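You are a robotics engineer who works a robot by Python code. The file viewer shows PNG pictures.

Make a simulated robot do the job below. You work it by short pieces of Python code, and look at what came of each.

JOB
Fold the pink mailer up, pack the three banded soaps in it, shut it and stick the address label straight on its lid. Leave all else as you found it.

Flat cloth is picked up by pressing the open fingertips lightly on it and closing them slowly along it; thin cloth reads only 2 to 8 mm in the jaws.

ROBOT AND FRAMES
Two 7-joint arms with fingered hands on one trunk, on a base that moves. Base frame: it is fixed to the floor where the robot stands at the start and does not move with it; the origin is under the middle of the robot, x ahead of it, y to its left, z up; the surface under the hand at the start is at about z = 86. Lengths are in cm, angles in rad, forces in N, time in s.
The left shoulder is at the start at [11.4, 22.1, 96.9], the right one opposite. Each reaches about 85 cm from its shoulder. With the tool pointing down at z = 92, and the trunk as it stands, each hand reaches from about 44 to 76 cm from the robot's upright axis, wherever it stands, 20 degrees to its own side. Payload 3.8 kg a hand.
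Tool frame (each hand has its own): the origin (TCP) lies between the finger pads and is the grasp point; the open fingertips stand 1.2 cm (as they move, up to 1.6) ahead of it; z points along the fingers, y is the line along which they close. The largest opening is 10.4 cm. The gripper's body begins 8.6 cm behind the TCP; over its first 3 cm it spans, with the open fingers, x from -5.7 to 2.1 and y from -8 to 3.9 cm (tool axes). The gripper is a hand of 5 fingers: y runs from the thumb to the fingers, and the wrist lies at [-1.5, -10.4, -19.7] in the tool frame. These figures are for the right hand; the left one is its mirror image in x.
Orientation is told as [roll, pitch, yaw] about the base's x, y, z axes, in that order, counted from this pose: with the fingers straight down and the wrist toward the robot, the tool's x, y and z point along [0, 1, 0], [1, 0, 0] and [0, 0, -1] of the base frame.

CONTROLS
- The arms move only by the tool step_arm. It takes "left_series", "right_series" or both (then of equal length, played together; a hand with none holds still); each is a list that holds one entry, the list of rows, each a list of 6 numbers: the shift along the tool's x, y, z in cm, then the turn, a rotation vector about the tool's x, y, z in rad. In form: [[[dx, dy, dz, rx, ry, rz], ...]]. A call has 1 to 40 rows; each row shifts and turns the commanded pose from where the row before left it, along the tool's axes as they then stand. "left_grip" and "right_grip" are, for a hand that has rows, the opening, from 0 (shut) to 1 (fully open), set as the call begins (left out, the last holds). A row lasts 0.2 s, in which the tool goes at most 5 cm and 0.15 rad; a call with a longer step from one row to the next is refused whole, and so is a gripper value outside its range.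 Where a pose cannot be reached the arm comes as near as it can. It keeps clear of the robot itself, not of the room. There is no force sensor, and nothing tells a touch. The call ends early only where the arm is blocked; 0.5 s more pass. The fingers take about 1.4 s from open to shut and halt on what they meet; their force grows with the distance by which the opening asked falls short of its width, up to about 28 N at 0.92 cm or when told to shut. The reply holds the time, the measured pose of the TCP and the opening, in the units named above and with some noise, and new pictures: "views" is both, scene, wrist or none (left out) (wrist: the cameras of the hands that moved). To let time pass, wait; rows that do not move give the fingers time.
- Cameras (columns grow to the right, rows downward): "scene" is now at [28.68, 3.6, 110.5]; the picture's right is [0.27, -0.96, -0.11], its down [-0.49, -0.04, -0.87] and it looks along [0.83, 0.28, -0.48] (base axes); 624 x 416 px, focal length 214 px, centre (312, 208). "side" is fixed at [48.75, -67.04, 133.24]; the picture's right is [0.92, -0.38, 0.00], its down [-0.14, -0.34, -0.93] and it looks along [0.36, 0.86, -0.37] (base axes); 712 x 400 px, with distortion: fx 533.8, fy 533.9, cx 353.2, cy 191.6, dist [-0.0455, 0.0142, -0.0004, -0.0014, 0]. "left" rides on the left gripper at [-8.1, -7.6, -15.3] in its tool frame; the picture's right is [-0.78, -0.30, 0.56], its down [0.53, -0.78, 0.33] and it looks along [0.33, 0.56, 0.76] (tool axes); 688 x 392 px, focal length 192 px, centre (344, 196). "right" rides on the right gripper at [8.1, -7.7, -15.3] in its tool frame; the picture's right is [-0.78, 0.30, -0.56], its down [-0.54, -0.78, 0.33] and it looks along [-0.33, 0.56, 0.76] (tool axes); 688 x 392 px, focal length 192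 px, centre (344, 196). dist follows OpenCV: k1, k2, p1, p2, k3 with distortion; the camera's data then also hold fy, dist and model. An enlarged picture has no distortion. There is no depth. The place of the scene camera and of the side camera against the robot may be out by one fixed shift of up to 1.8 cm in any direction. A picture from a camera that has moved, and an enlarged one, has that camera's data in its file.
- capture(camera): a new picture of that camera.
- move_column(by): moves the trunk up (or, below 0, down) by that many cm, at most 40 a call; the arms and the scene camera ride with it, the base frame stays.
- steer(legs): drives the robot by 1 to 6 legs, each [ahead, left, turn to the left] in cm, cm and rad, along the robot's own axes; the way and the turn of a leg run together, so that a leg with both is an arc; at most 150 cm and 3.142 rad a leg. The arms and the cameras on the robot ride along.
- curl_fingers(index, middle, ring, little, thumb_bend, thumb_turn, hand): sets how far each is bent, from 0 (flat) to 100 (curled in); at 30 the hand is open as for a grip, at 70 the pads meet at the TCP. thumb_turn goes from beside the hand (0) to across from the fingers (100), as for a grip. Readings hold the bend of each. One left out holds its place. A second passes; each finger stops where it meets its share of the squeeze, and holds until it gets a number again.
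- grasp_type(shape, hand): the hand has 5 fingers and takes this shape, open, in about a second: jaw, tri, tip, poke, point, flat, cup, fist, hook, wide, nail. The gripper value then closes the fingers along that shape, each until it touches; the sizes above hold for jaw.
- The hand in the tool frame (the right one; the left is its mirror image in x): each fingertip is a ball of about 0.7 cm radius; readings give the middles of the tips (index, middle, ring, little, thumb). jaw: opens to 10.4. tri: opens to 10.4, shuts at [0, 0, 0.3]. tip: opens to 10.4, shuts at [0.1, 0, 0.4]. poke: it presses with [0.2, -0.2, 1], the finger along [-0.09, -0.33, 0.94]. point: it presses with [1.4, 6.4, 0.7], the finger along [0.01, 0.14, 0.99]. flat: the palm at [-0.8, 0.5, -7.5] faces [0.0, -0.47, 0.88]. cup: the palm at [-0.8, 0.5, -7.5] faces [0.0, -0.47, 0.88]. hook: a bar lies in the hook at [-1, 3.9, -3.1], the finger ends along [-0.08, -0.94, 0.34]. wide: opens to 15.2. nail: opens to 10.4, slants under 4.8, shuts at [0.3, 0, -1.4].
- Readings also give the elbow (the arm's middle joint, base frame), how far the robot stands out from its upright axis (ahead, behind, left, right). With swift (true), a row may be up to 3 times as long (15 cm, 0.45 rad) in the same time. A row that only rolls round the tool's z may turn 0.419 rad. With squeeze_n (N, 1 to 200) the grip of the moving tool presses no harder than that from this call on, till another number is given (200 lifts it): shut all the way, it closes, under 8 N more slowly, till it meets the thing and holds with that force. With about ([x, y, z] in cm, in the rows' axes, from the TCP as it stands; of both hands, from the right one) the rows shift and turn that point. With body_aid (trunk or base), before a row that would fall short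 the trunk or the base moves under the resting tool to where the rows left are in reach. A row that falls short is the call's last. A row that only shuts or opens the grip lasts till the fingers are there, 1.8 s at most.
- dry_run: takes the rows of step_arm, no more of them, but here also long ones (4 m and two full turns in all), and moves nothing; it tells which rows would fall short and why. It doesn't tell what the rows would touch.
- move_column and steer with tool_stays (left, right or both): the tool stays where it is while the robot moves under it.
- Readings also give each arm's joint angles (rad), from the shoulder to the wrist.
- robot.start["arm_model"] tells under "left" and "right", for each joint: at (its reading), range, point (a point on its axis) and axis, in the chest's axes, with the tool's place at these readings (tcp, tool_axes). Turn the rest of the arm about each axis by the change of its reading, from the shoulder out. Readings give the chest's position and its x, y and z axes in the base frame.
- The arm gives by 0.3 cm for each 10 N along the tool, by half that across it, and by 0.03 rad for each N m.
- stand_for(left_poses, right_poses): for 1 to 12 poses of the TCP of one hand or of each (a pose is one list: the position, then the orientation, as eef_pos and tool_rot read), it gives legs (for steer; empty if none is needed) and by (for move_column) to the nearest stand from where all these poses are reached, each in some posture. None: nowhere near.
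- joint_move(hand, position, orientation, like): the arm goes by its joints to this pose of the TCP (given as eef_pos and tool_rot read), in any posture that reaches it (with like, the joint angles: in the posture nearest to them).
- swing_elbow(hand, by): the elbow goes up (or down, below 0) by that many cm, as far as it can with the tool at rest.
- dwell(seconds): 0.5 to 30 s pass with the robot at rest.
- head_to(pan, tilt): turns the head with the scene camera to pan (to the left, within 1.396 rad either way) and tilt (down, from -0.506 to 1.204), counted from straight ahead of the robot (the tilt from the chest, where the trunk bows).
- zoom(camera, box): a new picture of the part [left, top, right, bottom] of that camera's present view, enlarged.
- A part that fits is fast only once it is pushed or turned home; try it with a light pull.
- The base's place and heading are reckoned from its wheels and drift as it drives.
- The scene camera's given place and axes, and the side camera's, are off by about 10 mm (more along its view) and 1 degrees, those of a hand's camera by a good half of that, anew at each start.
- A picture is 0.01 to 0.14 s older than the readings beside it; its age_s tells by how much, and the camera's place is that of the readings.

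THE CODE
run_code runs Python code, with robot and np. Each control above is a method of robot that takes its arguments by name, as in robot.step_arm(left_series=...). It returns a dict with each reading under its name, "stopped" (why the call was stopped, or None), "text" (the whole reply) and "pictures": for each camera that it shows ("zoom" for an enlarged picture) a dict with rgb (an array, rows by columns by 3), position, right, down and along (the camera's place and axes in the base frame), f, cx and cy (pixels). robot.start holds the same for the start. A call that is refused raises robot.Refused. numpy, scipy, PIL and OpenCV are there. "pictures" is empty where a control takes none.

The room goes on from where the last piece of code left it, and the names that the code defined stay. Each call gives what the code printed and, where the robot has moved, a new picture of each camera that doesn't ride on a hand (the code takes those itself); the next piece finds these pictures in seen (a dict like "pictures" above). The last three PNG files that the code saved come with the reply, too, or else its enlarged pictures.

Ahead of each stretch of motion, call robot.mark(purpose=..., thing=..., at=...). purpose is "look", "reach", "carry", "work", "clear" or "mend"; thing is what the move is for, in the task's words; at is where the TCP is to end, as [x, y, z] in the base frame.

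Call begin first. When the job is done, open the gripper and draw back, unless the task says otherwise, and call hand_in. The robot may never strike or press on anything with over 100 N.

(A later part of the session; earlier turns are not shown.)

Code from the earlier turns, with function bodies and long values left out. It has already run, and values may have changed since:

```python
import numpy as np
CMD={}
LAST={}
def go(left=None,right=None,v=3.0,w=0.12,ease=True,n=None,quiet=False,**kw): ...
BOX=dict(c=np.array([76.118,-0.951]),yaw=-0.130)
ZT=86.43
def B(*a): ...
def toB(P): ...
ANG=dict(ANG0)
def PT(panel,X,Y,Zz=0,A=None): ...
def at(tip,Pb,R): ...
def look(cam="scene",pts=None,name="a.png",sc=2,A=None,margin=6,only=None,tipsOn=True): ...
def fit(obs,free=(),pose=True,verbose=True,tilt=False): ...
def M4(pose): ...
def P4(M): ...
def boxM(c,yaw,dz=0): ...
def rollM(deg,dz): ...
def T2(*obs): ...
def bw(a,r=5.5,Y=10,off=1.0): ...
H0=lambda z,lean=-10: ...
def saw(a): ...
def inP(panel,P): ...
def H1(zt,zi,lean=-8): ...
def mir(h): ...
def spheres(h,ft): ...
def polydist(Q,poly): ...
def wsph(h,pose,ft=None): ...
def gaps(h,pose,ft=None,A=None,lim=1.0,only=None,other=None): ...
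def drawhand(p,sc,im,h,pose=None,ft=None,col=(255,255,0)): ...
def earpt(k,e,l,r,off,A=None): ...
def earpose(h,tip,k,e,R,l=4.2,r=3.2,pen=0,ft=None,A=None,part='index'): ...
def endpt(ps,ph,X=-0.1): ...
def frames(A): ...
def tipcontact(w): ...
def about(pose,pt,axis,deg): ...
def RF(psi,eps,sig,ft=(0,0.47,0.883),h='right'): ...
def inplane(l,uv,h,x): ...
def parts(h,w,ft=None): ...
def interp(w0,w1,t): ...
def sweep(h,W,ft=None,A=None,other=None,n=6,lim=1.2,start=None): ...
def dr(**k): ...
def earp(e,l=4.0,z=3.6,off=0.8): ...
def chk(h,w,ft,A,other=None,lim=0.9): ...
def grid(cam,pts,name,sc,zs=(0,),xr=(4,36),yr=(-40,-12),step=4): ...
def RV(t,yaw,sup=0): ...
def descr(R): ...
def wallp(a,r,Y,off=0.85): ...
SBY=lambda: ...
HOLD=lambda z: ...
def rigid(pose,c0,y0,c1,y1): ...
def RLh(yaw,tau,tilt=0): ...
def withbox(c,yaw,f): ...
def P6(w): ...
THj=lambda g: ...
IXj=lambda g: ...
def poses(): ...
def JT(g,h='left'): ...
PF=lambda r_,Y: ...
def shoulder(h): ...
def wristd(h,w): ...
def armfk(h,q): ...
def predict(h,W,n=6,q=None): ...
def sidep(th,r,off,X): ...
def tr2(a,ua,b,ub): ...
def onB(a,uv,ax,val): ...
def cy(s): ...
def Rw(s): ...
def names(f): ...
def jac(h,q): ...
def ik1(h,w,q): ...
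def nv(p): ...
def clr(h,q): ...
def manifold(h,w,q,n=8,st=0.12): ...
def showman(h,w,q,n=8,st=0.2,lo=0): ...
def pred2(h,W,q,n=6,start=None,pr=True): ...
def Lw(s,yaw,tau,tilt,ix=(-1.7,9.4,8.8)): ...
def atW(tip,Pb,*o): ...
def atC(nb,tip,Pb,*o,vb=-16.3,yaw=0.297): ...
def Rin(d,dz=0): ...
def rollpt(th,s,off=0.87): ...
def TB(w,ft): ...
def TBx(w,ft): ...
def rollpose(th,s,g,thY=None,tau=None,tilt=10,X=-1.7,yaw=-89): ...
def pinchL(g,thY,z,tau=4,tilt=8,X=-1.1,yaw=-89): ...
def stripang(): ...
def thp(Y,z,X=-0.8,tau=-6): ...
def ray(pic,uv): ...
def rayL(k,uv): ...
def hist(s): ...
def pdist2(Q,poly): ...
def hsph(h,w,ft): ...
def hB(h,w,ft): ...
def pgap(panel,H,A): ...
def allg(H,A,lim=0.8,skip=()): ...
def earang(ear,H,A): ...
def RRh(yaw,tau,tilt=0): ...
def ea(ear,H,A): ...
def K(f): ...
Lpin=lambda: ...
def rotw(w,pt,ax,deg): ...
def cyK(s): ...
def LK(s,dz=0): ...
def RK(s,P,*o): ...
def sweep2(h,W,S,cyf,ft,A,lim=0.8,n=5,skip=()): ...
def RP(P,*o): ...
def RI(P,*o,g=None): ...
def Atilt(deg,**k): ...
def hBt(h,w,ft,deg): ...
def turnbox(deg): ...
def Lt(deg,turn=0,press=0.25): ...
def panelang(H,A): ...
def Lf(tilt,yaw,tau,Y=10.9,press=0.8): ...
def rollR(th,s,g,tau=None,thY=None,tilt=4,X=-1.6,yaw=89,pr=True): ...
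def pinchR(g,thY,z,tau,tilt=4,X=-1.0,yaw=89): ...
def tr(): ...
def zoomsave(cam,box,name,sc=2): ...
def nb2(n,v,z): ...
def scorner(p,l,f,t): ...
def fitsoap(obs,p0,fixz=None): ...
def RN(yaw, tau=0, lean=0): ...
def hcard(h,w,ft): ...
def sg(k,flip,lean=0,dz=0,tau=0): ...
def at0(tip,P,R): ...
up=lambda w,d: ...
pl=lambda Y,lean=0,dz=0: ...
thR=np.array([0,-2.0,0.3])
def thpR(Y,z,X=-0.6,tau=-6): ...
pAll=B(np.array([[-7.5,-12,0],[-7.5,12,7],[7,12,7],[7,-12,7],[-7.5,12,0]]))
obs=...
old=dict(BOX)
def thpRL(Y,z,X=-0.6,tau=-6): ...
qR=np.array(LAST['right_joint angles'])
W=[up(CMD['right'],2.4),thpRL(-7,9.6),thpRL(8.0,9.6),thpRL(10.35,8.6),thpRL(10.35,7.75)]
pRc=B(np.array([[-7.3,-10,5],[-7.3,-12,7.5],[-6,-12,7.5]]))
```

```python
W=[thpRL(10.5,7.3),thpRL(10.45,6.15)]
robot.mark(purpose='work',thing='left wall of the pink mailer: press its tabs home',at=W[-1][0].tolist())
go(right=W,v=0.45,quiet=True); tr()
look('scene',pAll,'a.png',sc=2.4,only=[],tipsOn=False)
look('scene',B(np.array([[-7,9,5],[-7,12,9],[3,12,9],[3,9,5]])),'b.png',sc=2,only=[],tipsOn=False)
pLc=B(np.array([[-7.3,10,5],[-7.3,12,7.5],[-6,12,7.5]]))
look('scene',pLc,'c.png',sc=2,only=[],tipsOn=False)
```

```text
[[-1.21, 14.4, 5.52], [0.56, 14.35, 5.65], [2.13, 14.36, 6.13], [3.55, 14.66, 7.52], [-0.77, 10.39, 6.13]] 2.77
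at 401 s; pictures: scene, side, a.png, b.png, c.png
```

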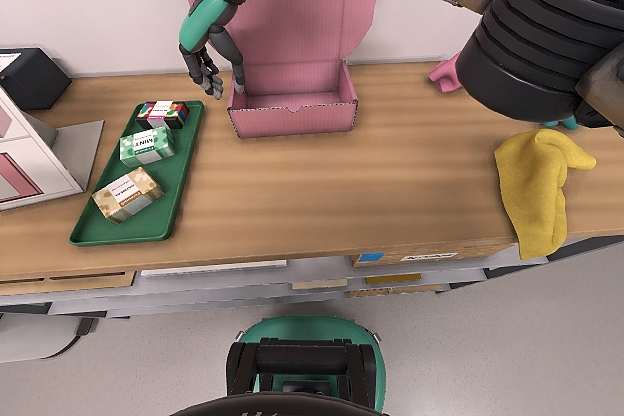

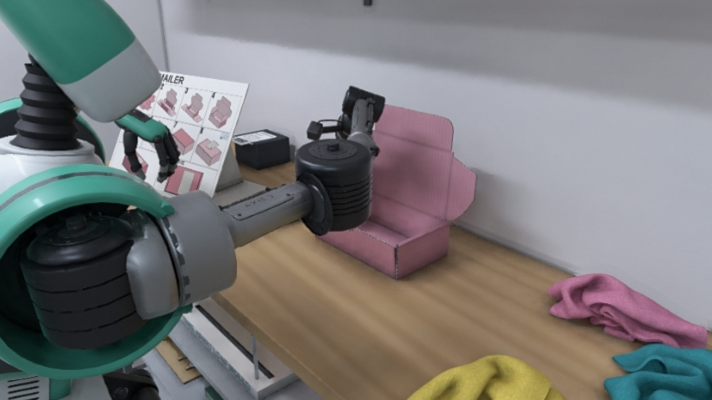

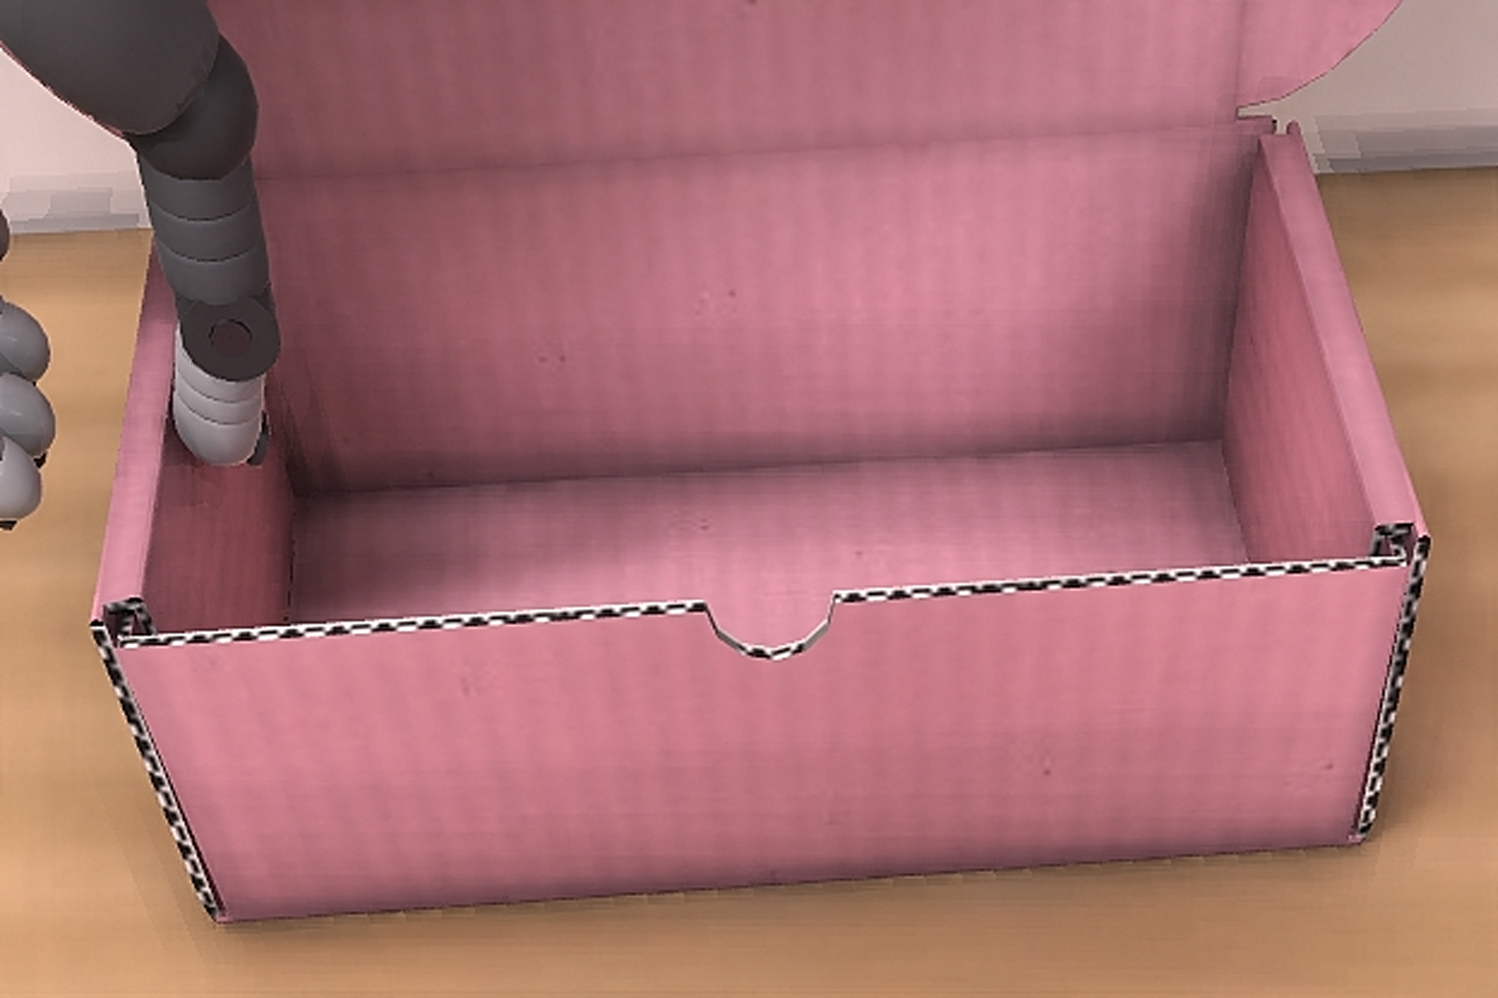

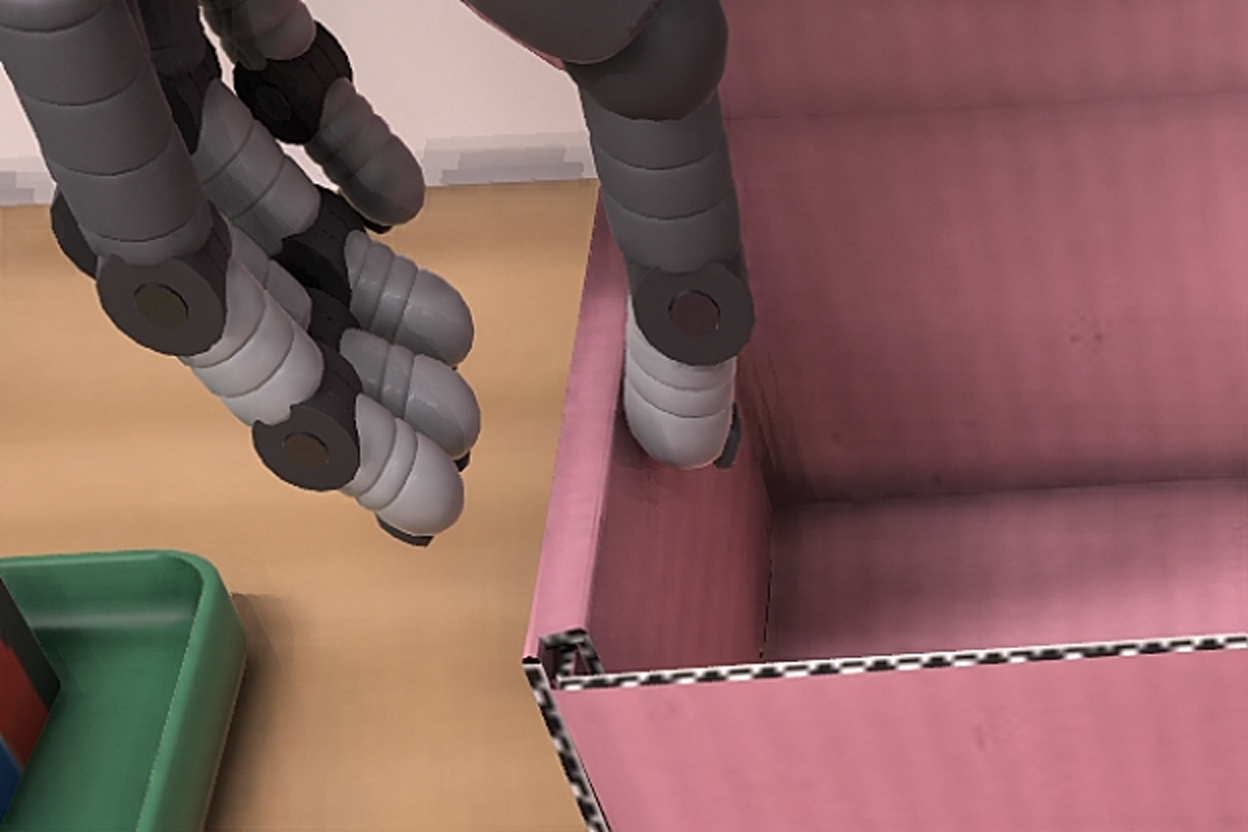

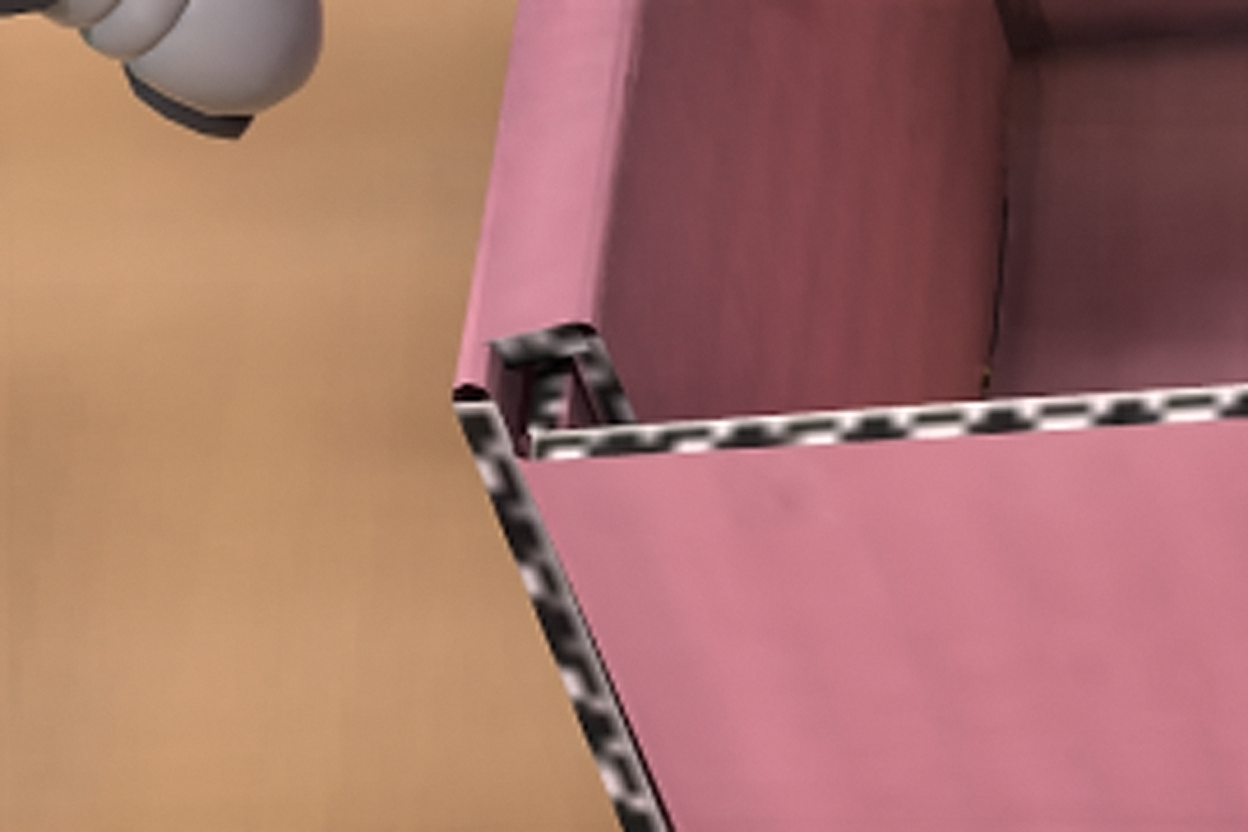

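```python
obs=[('a',(219,920),'oL',-6.8,11.33),('a',(1366,841),'oR',-6.8,-11.33),('a',(97,624),'oL',-6.8,17.8),('a',(1424,538),'oR',-6.8,-17.8),
('a',(119,643),'F',-13.1,11.0),('a',(1406,560),'F',-13.1,-11.0),('a',(772,656),'F',-12.05,0),('a',(1294,125),'oR',6.8,-17.8)]
old=dict(BOX)
fit(obs,free=('F','oL','oR'))
print(toB(np.r_[old['c'],ZT])); tr()
print(np.round(PT('sL',0,18.48),2),np.round(PT('sL',0,17.8),2))
# thumb ball centre from the picture b, and the crease
print(onB('b',(678,418),0,-0.77), onB('c',(578,343),0,-6.35), onB('c',(474,403),0,-6.8))
```

```text
BOX [88.53 14.23] 0.3188 {'F': 83.7, 'oL': 90.5, 'oR': 90.6} res [0.17 0.06 0.05 0.03 0.14 0.18 0.11 0.1 ]
[ 0.016 -0.505  0.   ]
[[-1.46, 13.88, 5.52], [0.31, 13.85, 5.65], [1.88, 13.89, 6.13], [3.29, 14.22, 7.52], [-0.94, 9.87, 6.13]] 2.77
[ 0.   10.6   6.57] [ 0.   11.27  6.47]
[-0.77  9.83  6.07] [-6.35 10.69  6.42] [-6.8  11.3   6.37]
at 401 s; pictures: none, as the robot has not moved
```

```python
W=[thpRL(9.85,7.7),thpRL(10.5,7.9),thpRL(10.85,7.7),thpRL(10.85,7.15)]
robot.mark(purpose='mend',thing='left wall of the pink mailer: thumb back onto its top',at=W[-1][0].tolist())
go(right=W,v=0.8,quiet=True); tr()
look('scene',B(np.array([[-7,9,5],[-7,12,9],[3,12,9],[3,9,5]])),'b.png',sc=2,only=[],tipsOn=False)
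look('right',B(np.array([[-3,9,5],[-3,12,9],[3,12,9],[3,9,5]])),'a.png',sc=2,only=[],tipsOn=False)
```

```text
[[-1.19, 14.83, 6.66], [0.57, 14.78, 6.8], [2.14, 14.8, 7.27], [3.56, 15.1, 8.66], [-0.73, 10.82, 7.27]] 2.45
at 403 s; pictures: scene, side, b.png, a.png
```

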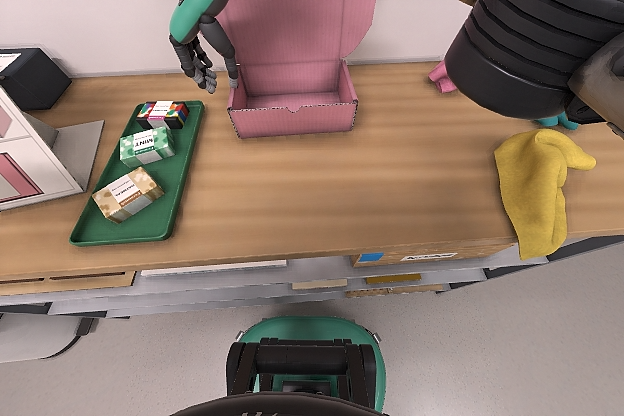

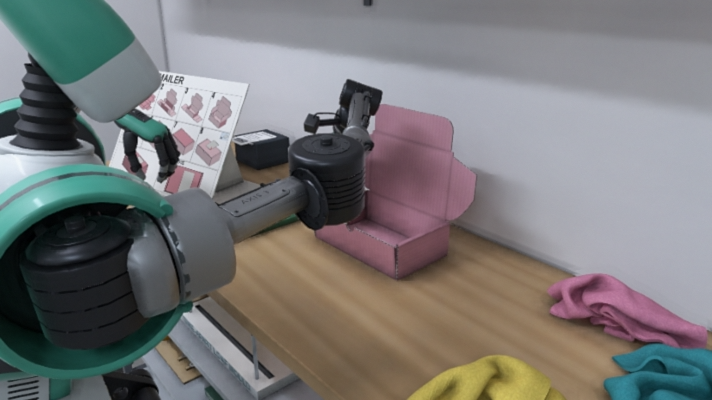

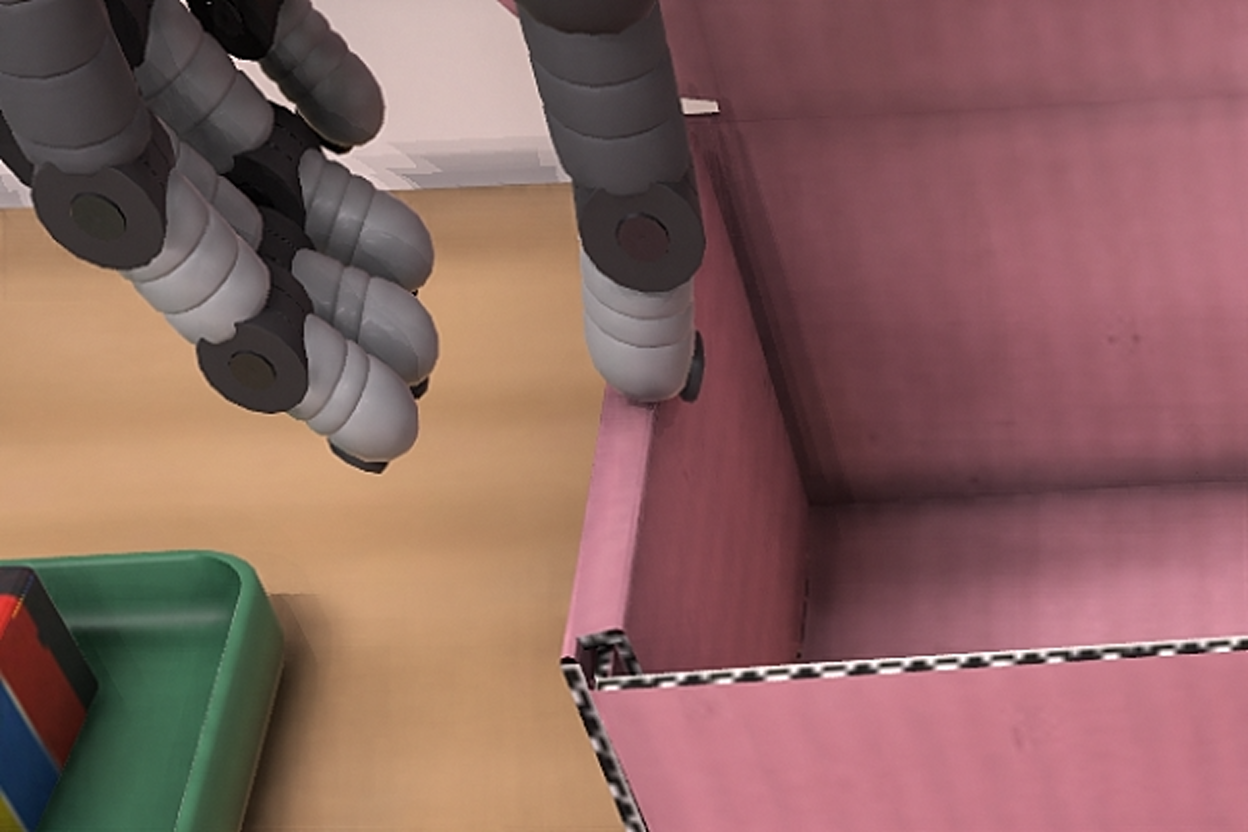

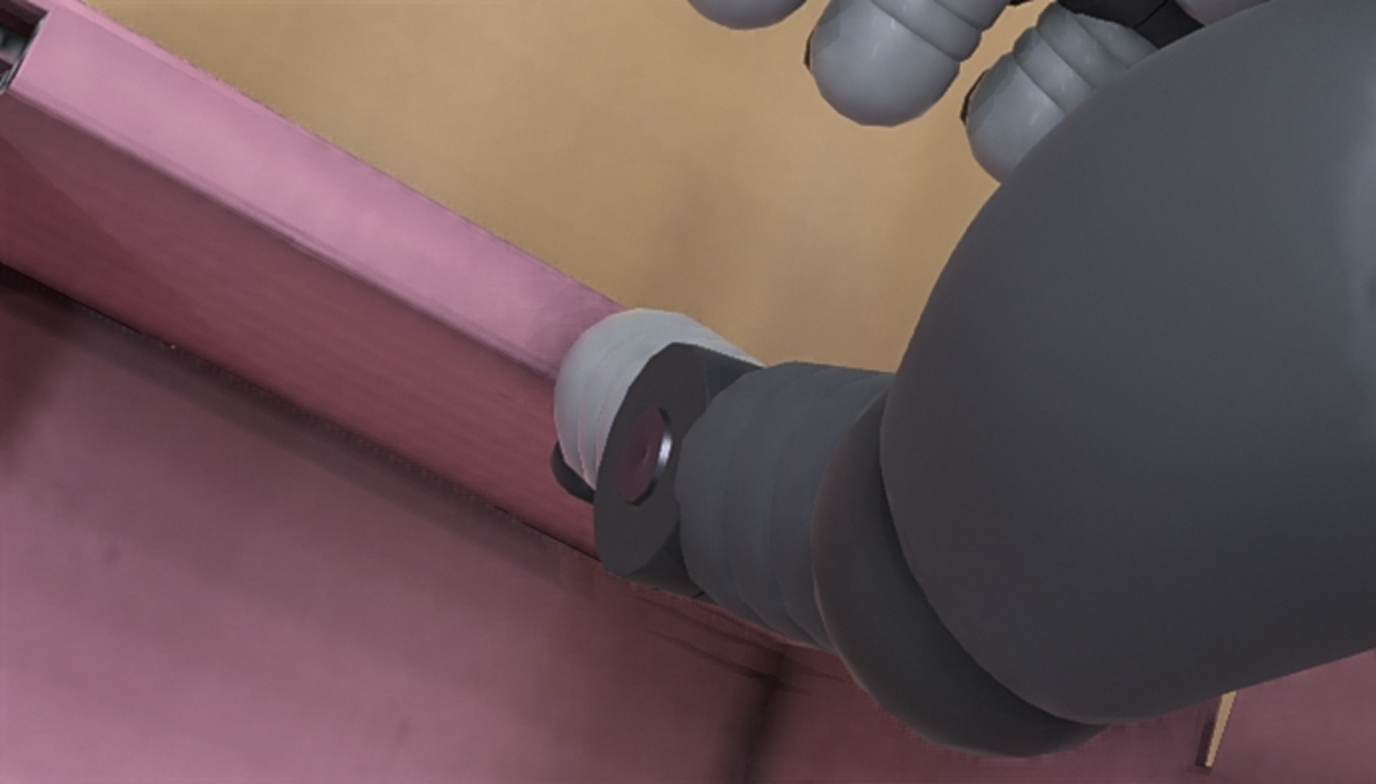

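```python
print(onB('b',(640,352),0,-0.73), onB('b',(653,420),2,6.55), onB('b',(626,625),2,6.55),onB('b',(604,400),2,6.5),onB('b',(563,655),2,6.5))
print(onB('a',(636,390),0,-0.73), onB('a',(500,352),2,6.55), onB('a',(10,95),2,6.55),onB('a',(600,295),2,6.55))
```

```text
[-0.73 10.63  7.11] [-1.5  10.55  6.55] [-6.25 10.52  6.55] [-0.84 11.34  6.5 ] [-6.75 11.35  6.5 ]
[-0.73 10.53  7.14] [-1.71 10.41  6.55] [-6.23 10.39  6.55] [-1.05 11.22  6.55]
at 403 s; pictures: none, as the robot has not moved
```

```python
W=[thpRL(11.0,7.15),thpRL(11.0,6.2)]
robot.mark(purpose='work',thing='left wall of the pink mailer: press its tabs home',at=W[-1][0].tolist())
go(right=W,v=0.3,quiet=True); tr()
look('scene',B(np.array([[-7,9,5],[-7,12,9],[3,12,9],[3,9,5]])),'b.png',sc=2,only=[],tipsOn=False)
pLc=B(np.array([[-7.3,10,5],[-7.3,12,7.5],[-6,12,7.5]]))
look('scene',pLc,'c.png',sc=2,only=[],tipsOn=False)
look('right',B(np.array([[-6,10,0],[-3,12,7],[6,10,0],[3,9,5]])),'a.png',sc=2,only=[],tipsOn=False)
```

```text
[[-1.2, 14.9, 6.33], [0.57, 14.85, 6.47], [2.14, 14.87, 6.96], [3.54, 15.18, 8.36], [-0.46, 10.84, 6.89]] 2.65
at 404 s; pictures: scene, side, b.png, c.png, a.png
```

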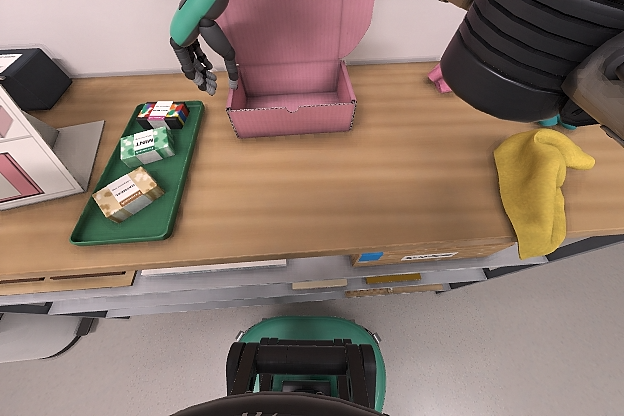

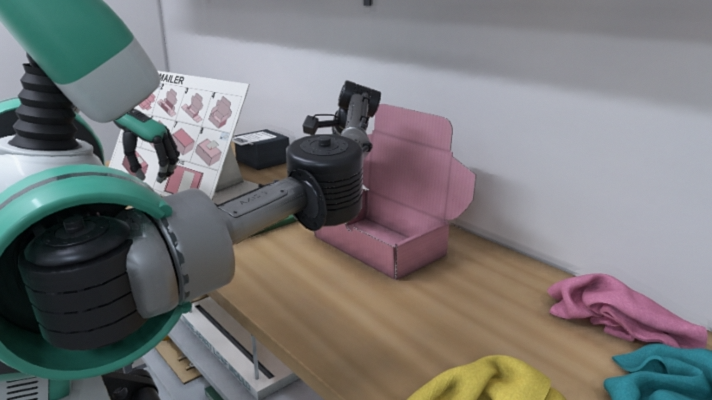

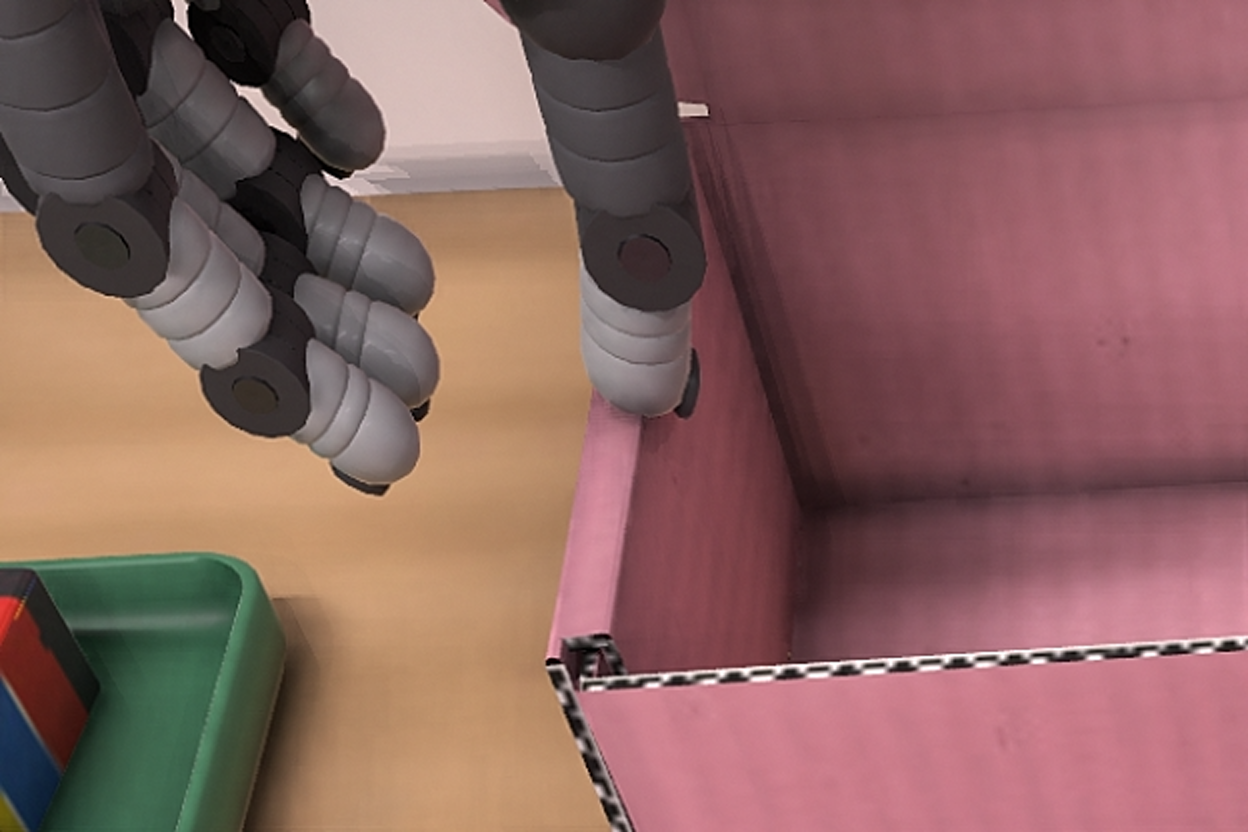

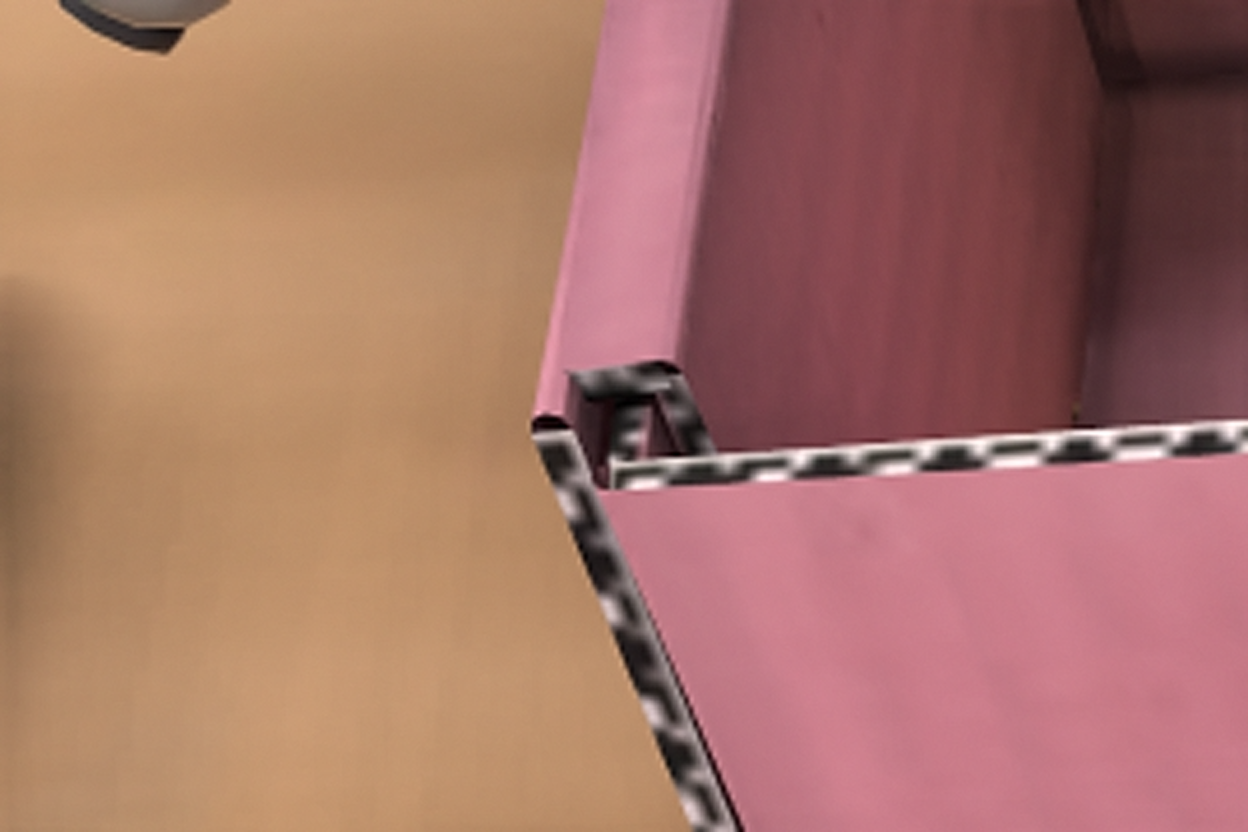

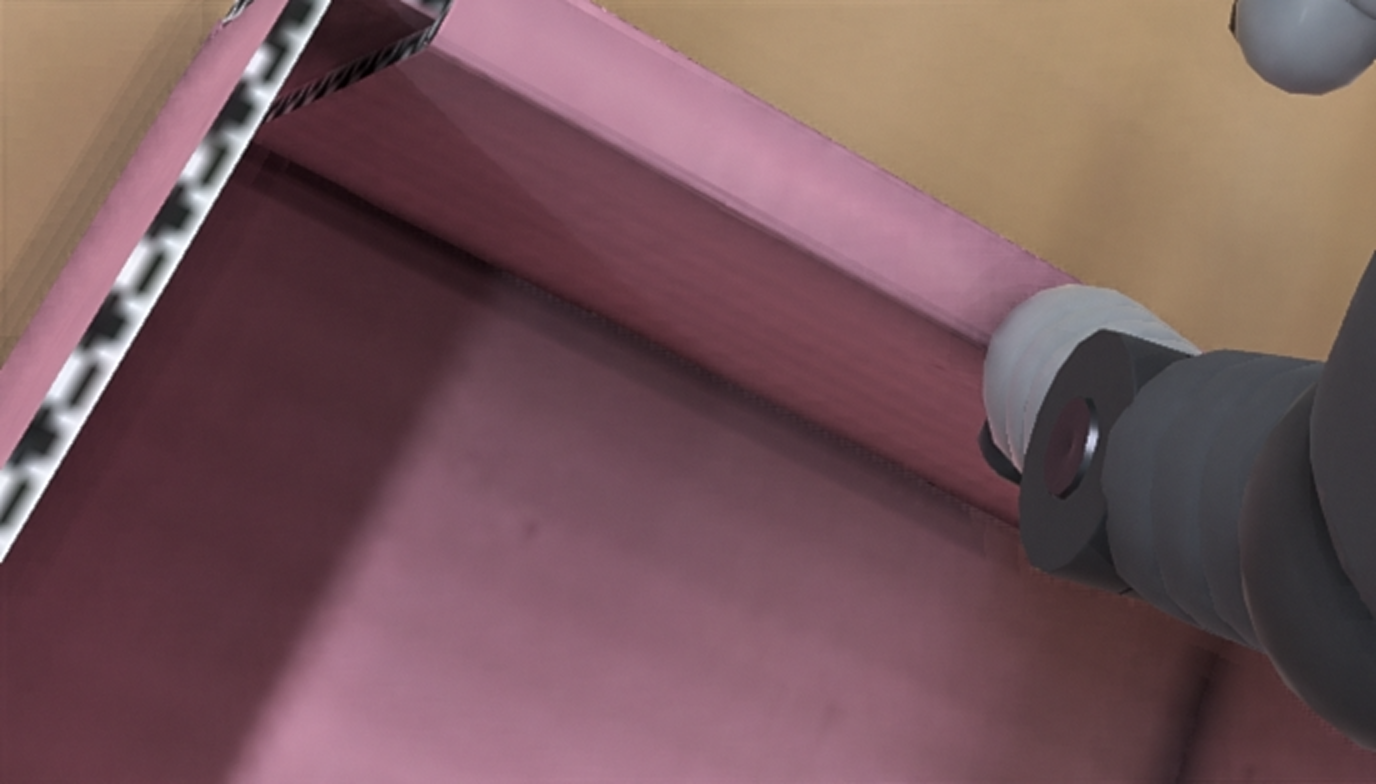

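```python
W=[thpRL(11.08,5.9)]
go(right=W,v=0.2,quiet=True); tr()
look('scene',B(np.array([[-7,9,5],[-7,12,9],[3,12,9],[3,9,5]])),'b.png',sc=2,only=[],tipsOn=False)
look('scene',pLc,'c.png',sc=2,only=[],tipsOn=False)
```

```text
[[-1.26, 15.09, 5.39], [0.5, 15.04, 5.52], [2.07, 15.06, 6.0], [3.49, 15.37, 7.39], [-0.77, 11.1, 5.93]] 2.62
at 405 s; pictures: scene, side, b.png, c.png
```

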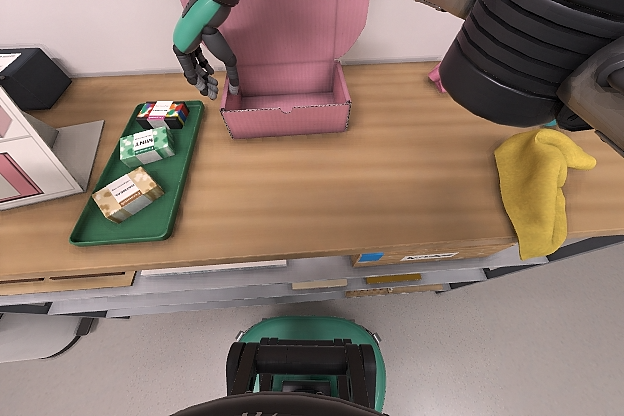

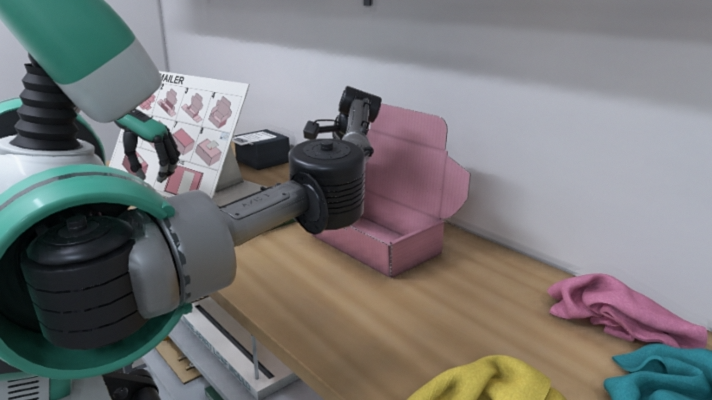

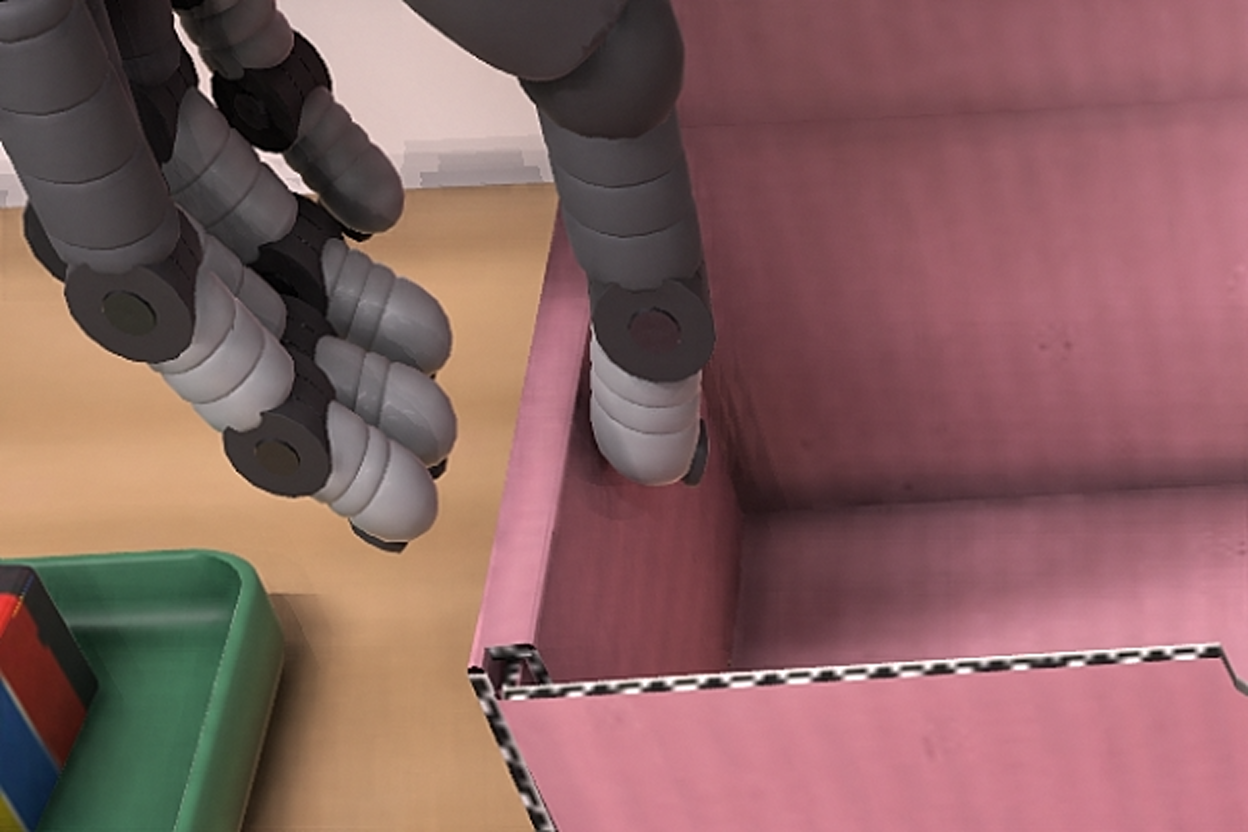

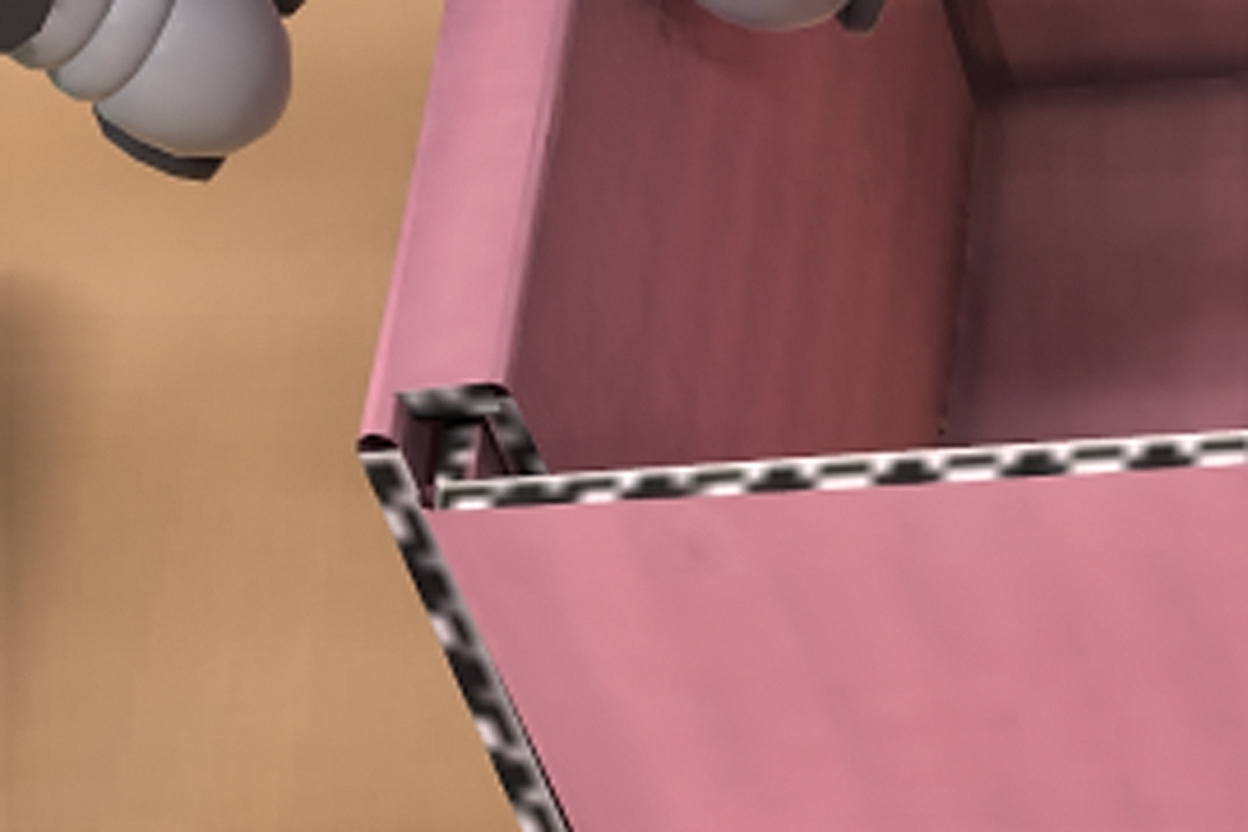

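```python
pAll=B(np.array([[-7.5,-12,0],[-7.5,13,7],[7,13,7],[7,-12,7],[-7.5,13,0]]))
look('scene',pAll,'a.png',sc=2.4,only=[],tipsOn=False)
look('right',B(np.array([[-6,11.5,0],[0,11.5,0],[-3,10,0]])),'b.png',sc=2,only=[],tipsOn=False)
look('scene',B(np.array([[0,11.5,0],[6.5,11.5,0],[3,10,0]])),'c.png',sc=2,only=[],tipsOn=False)
```

```text
at 405 s; pictures: a.png, b.png, c.png
```

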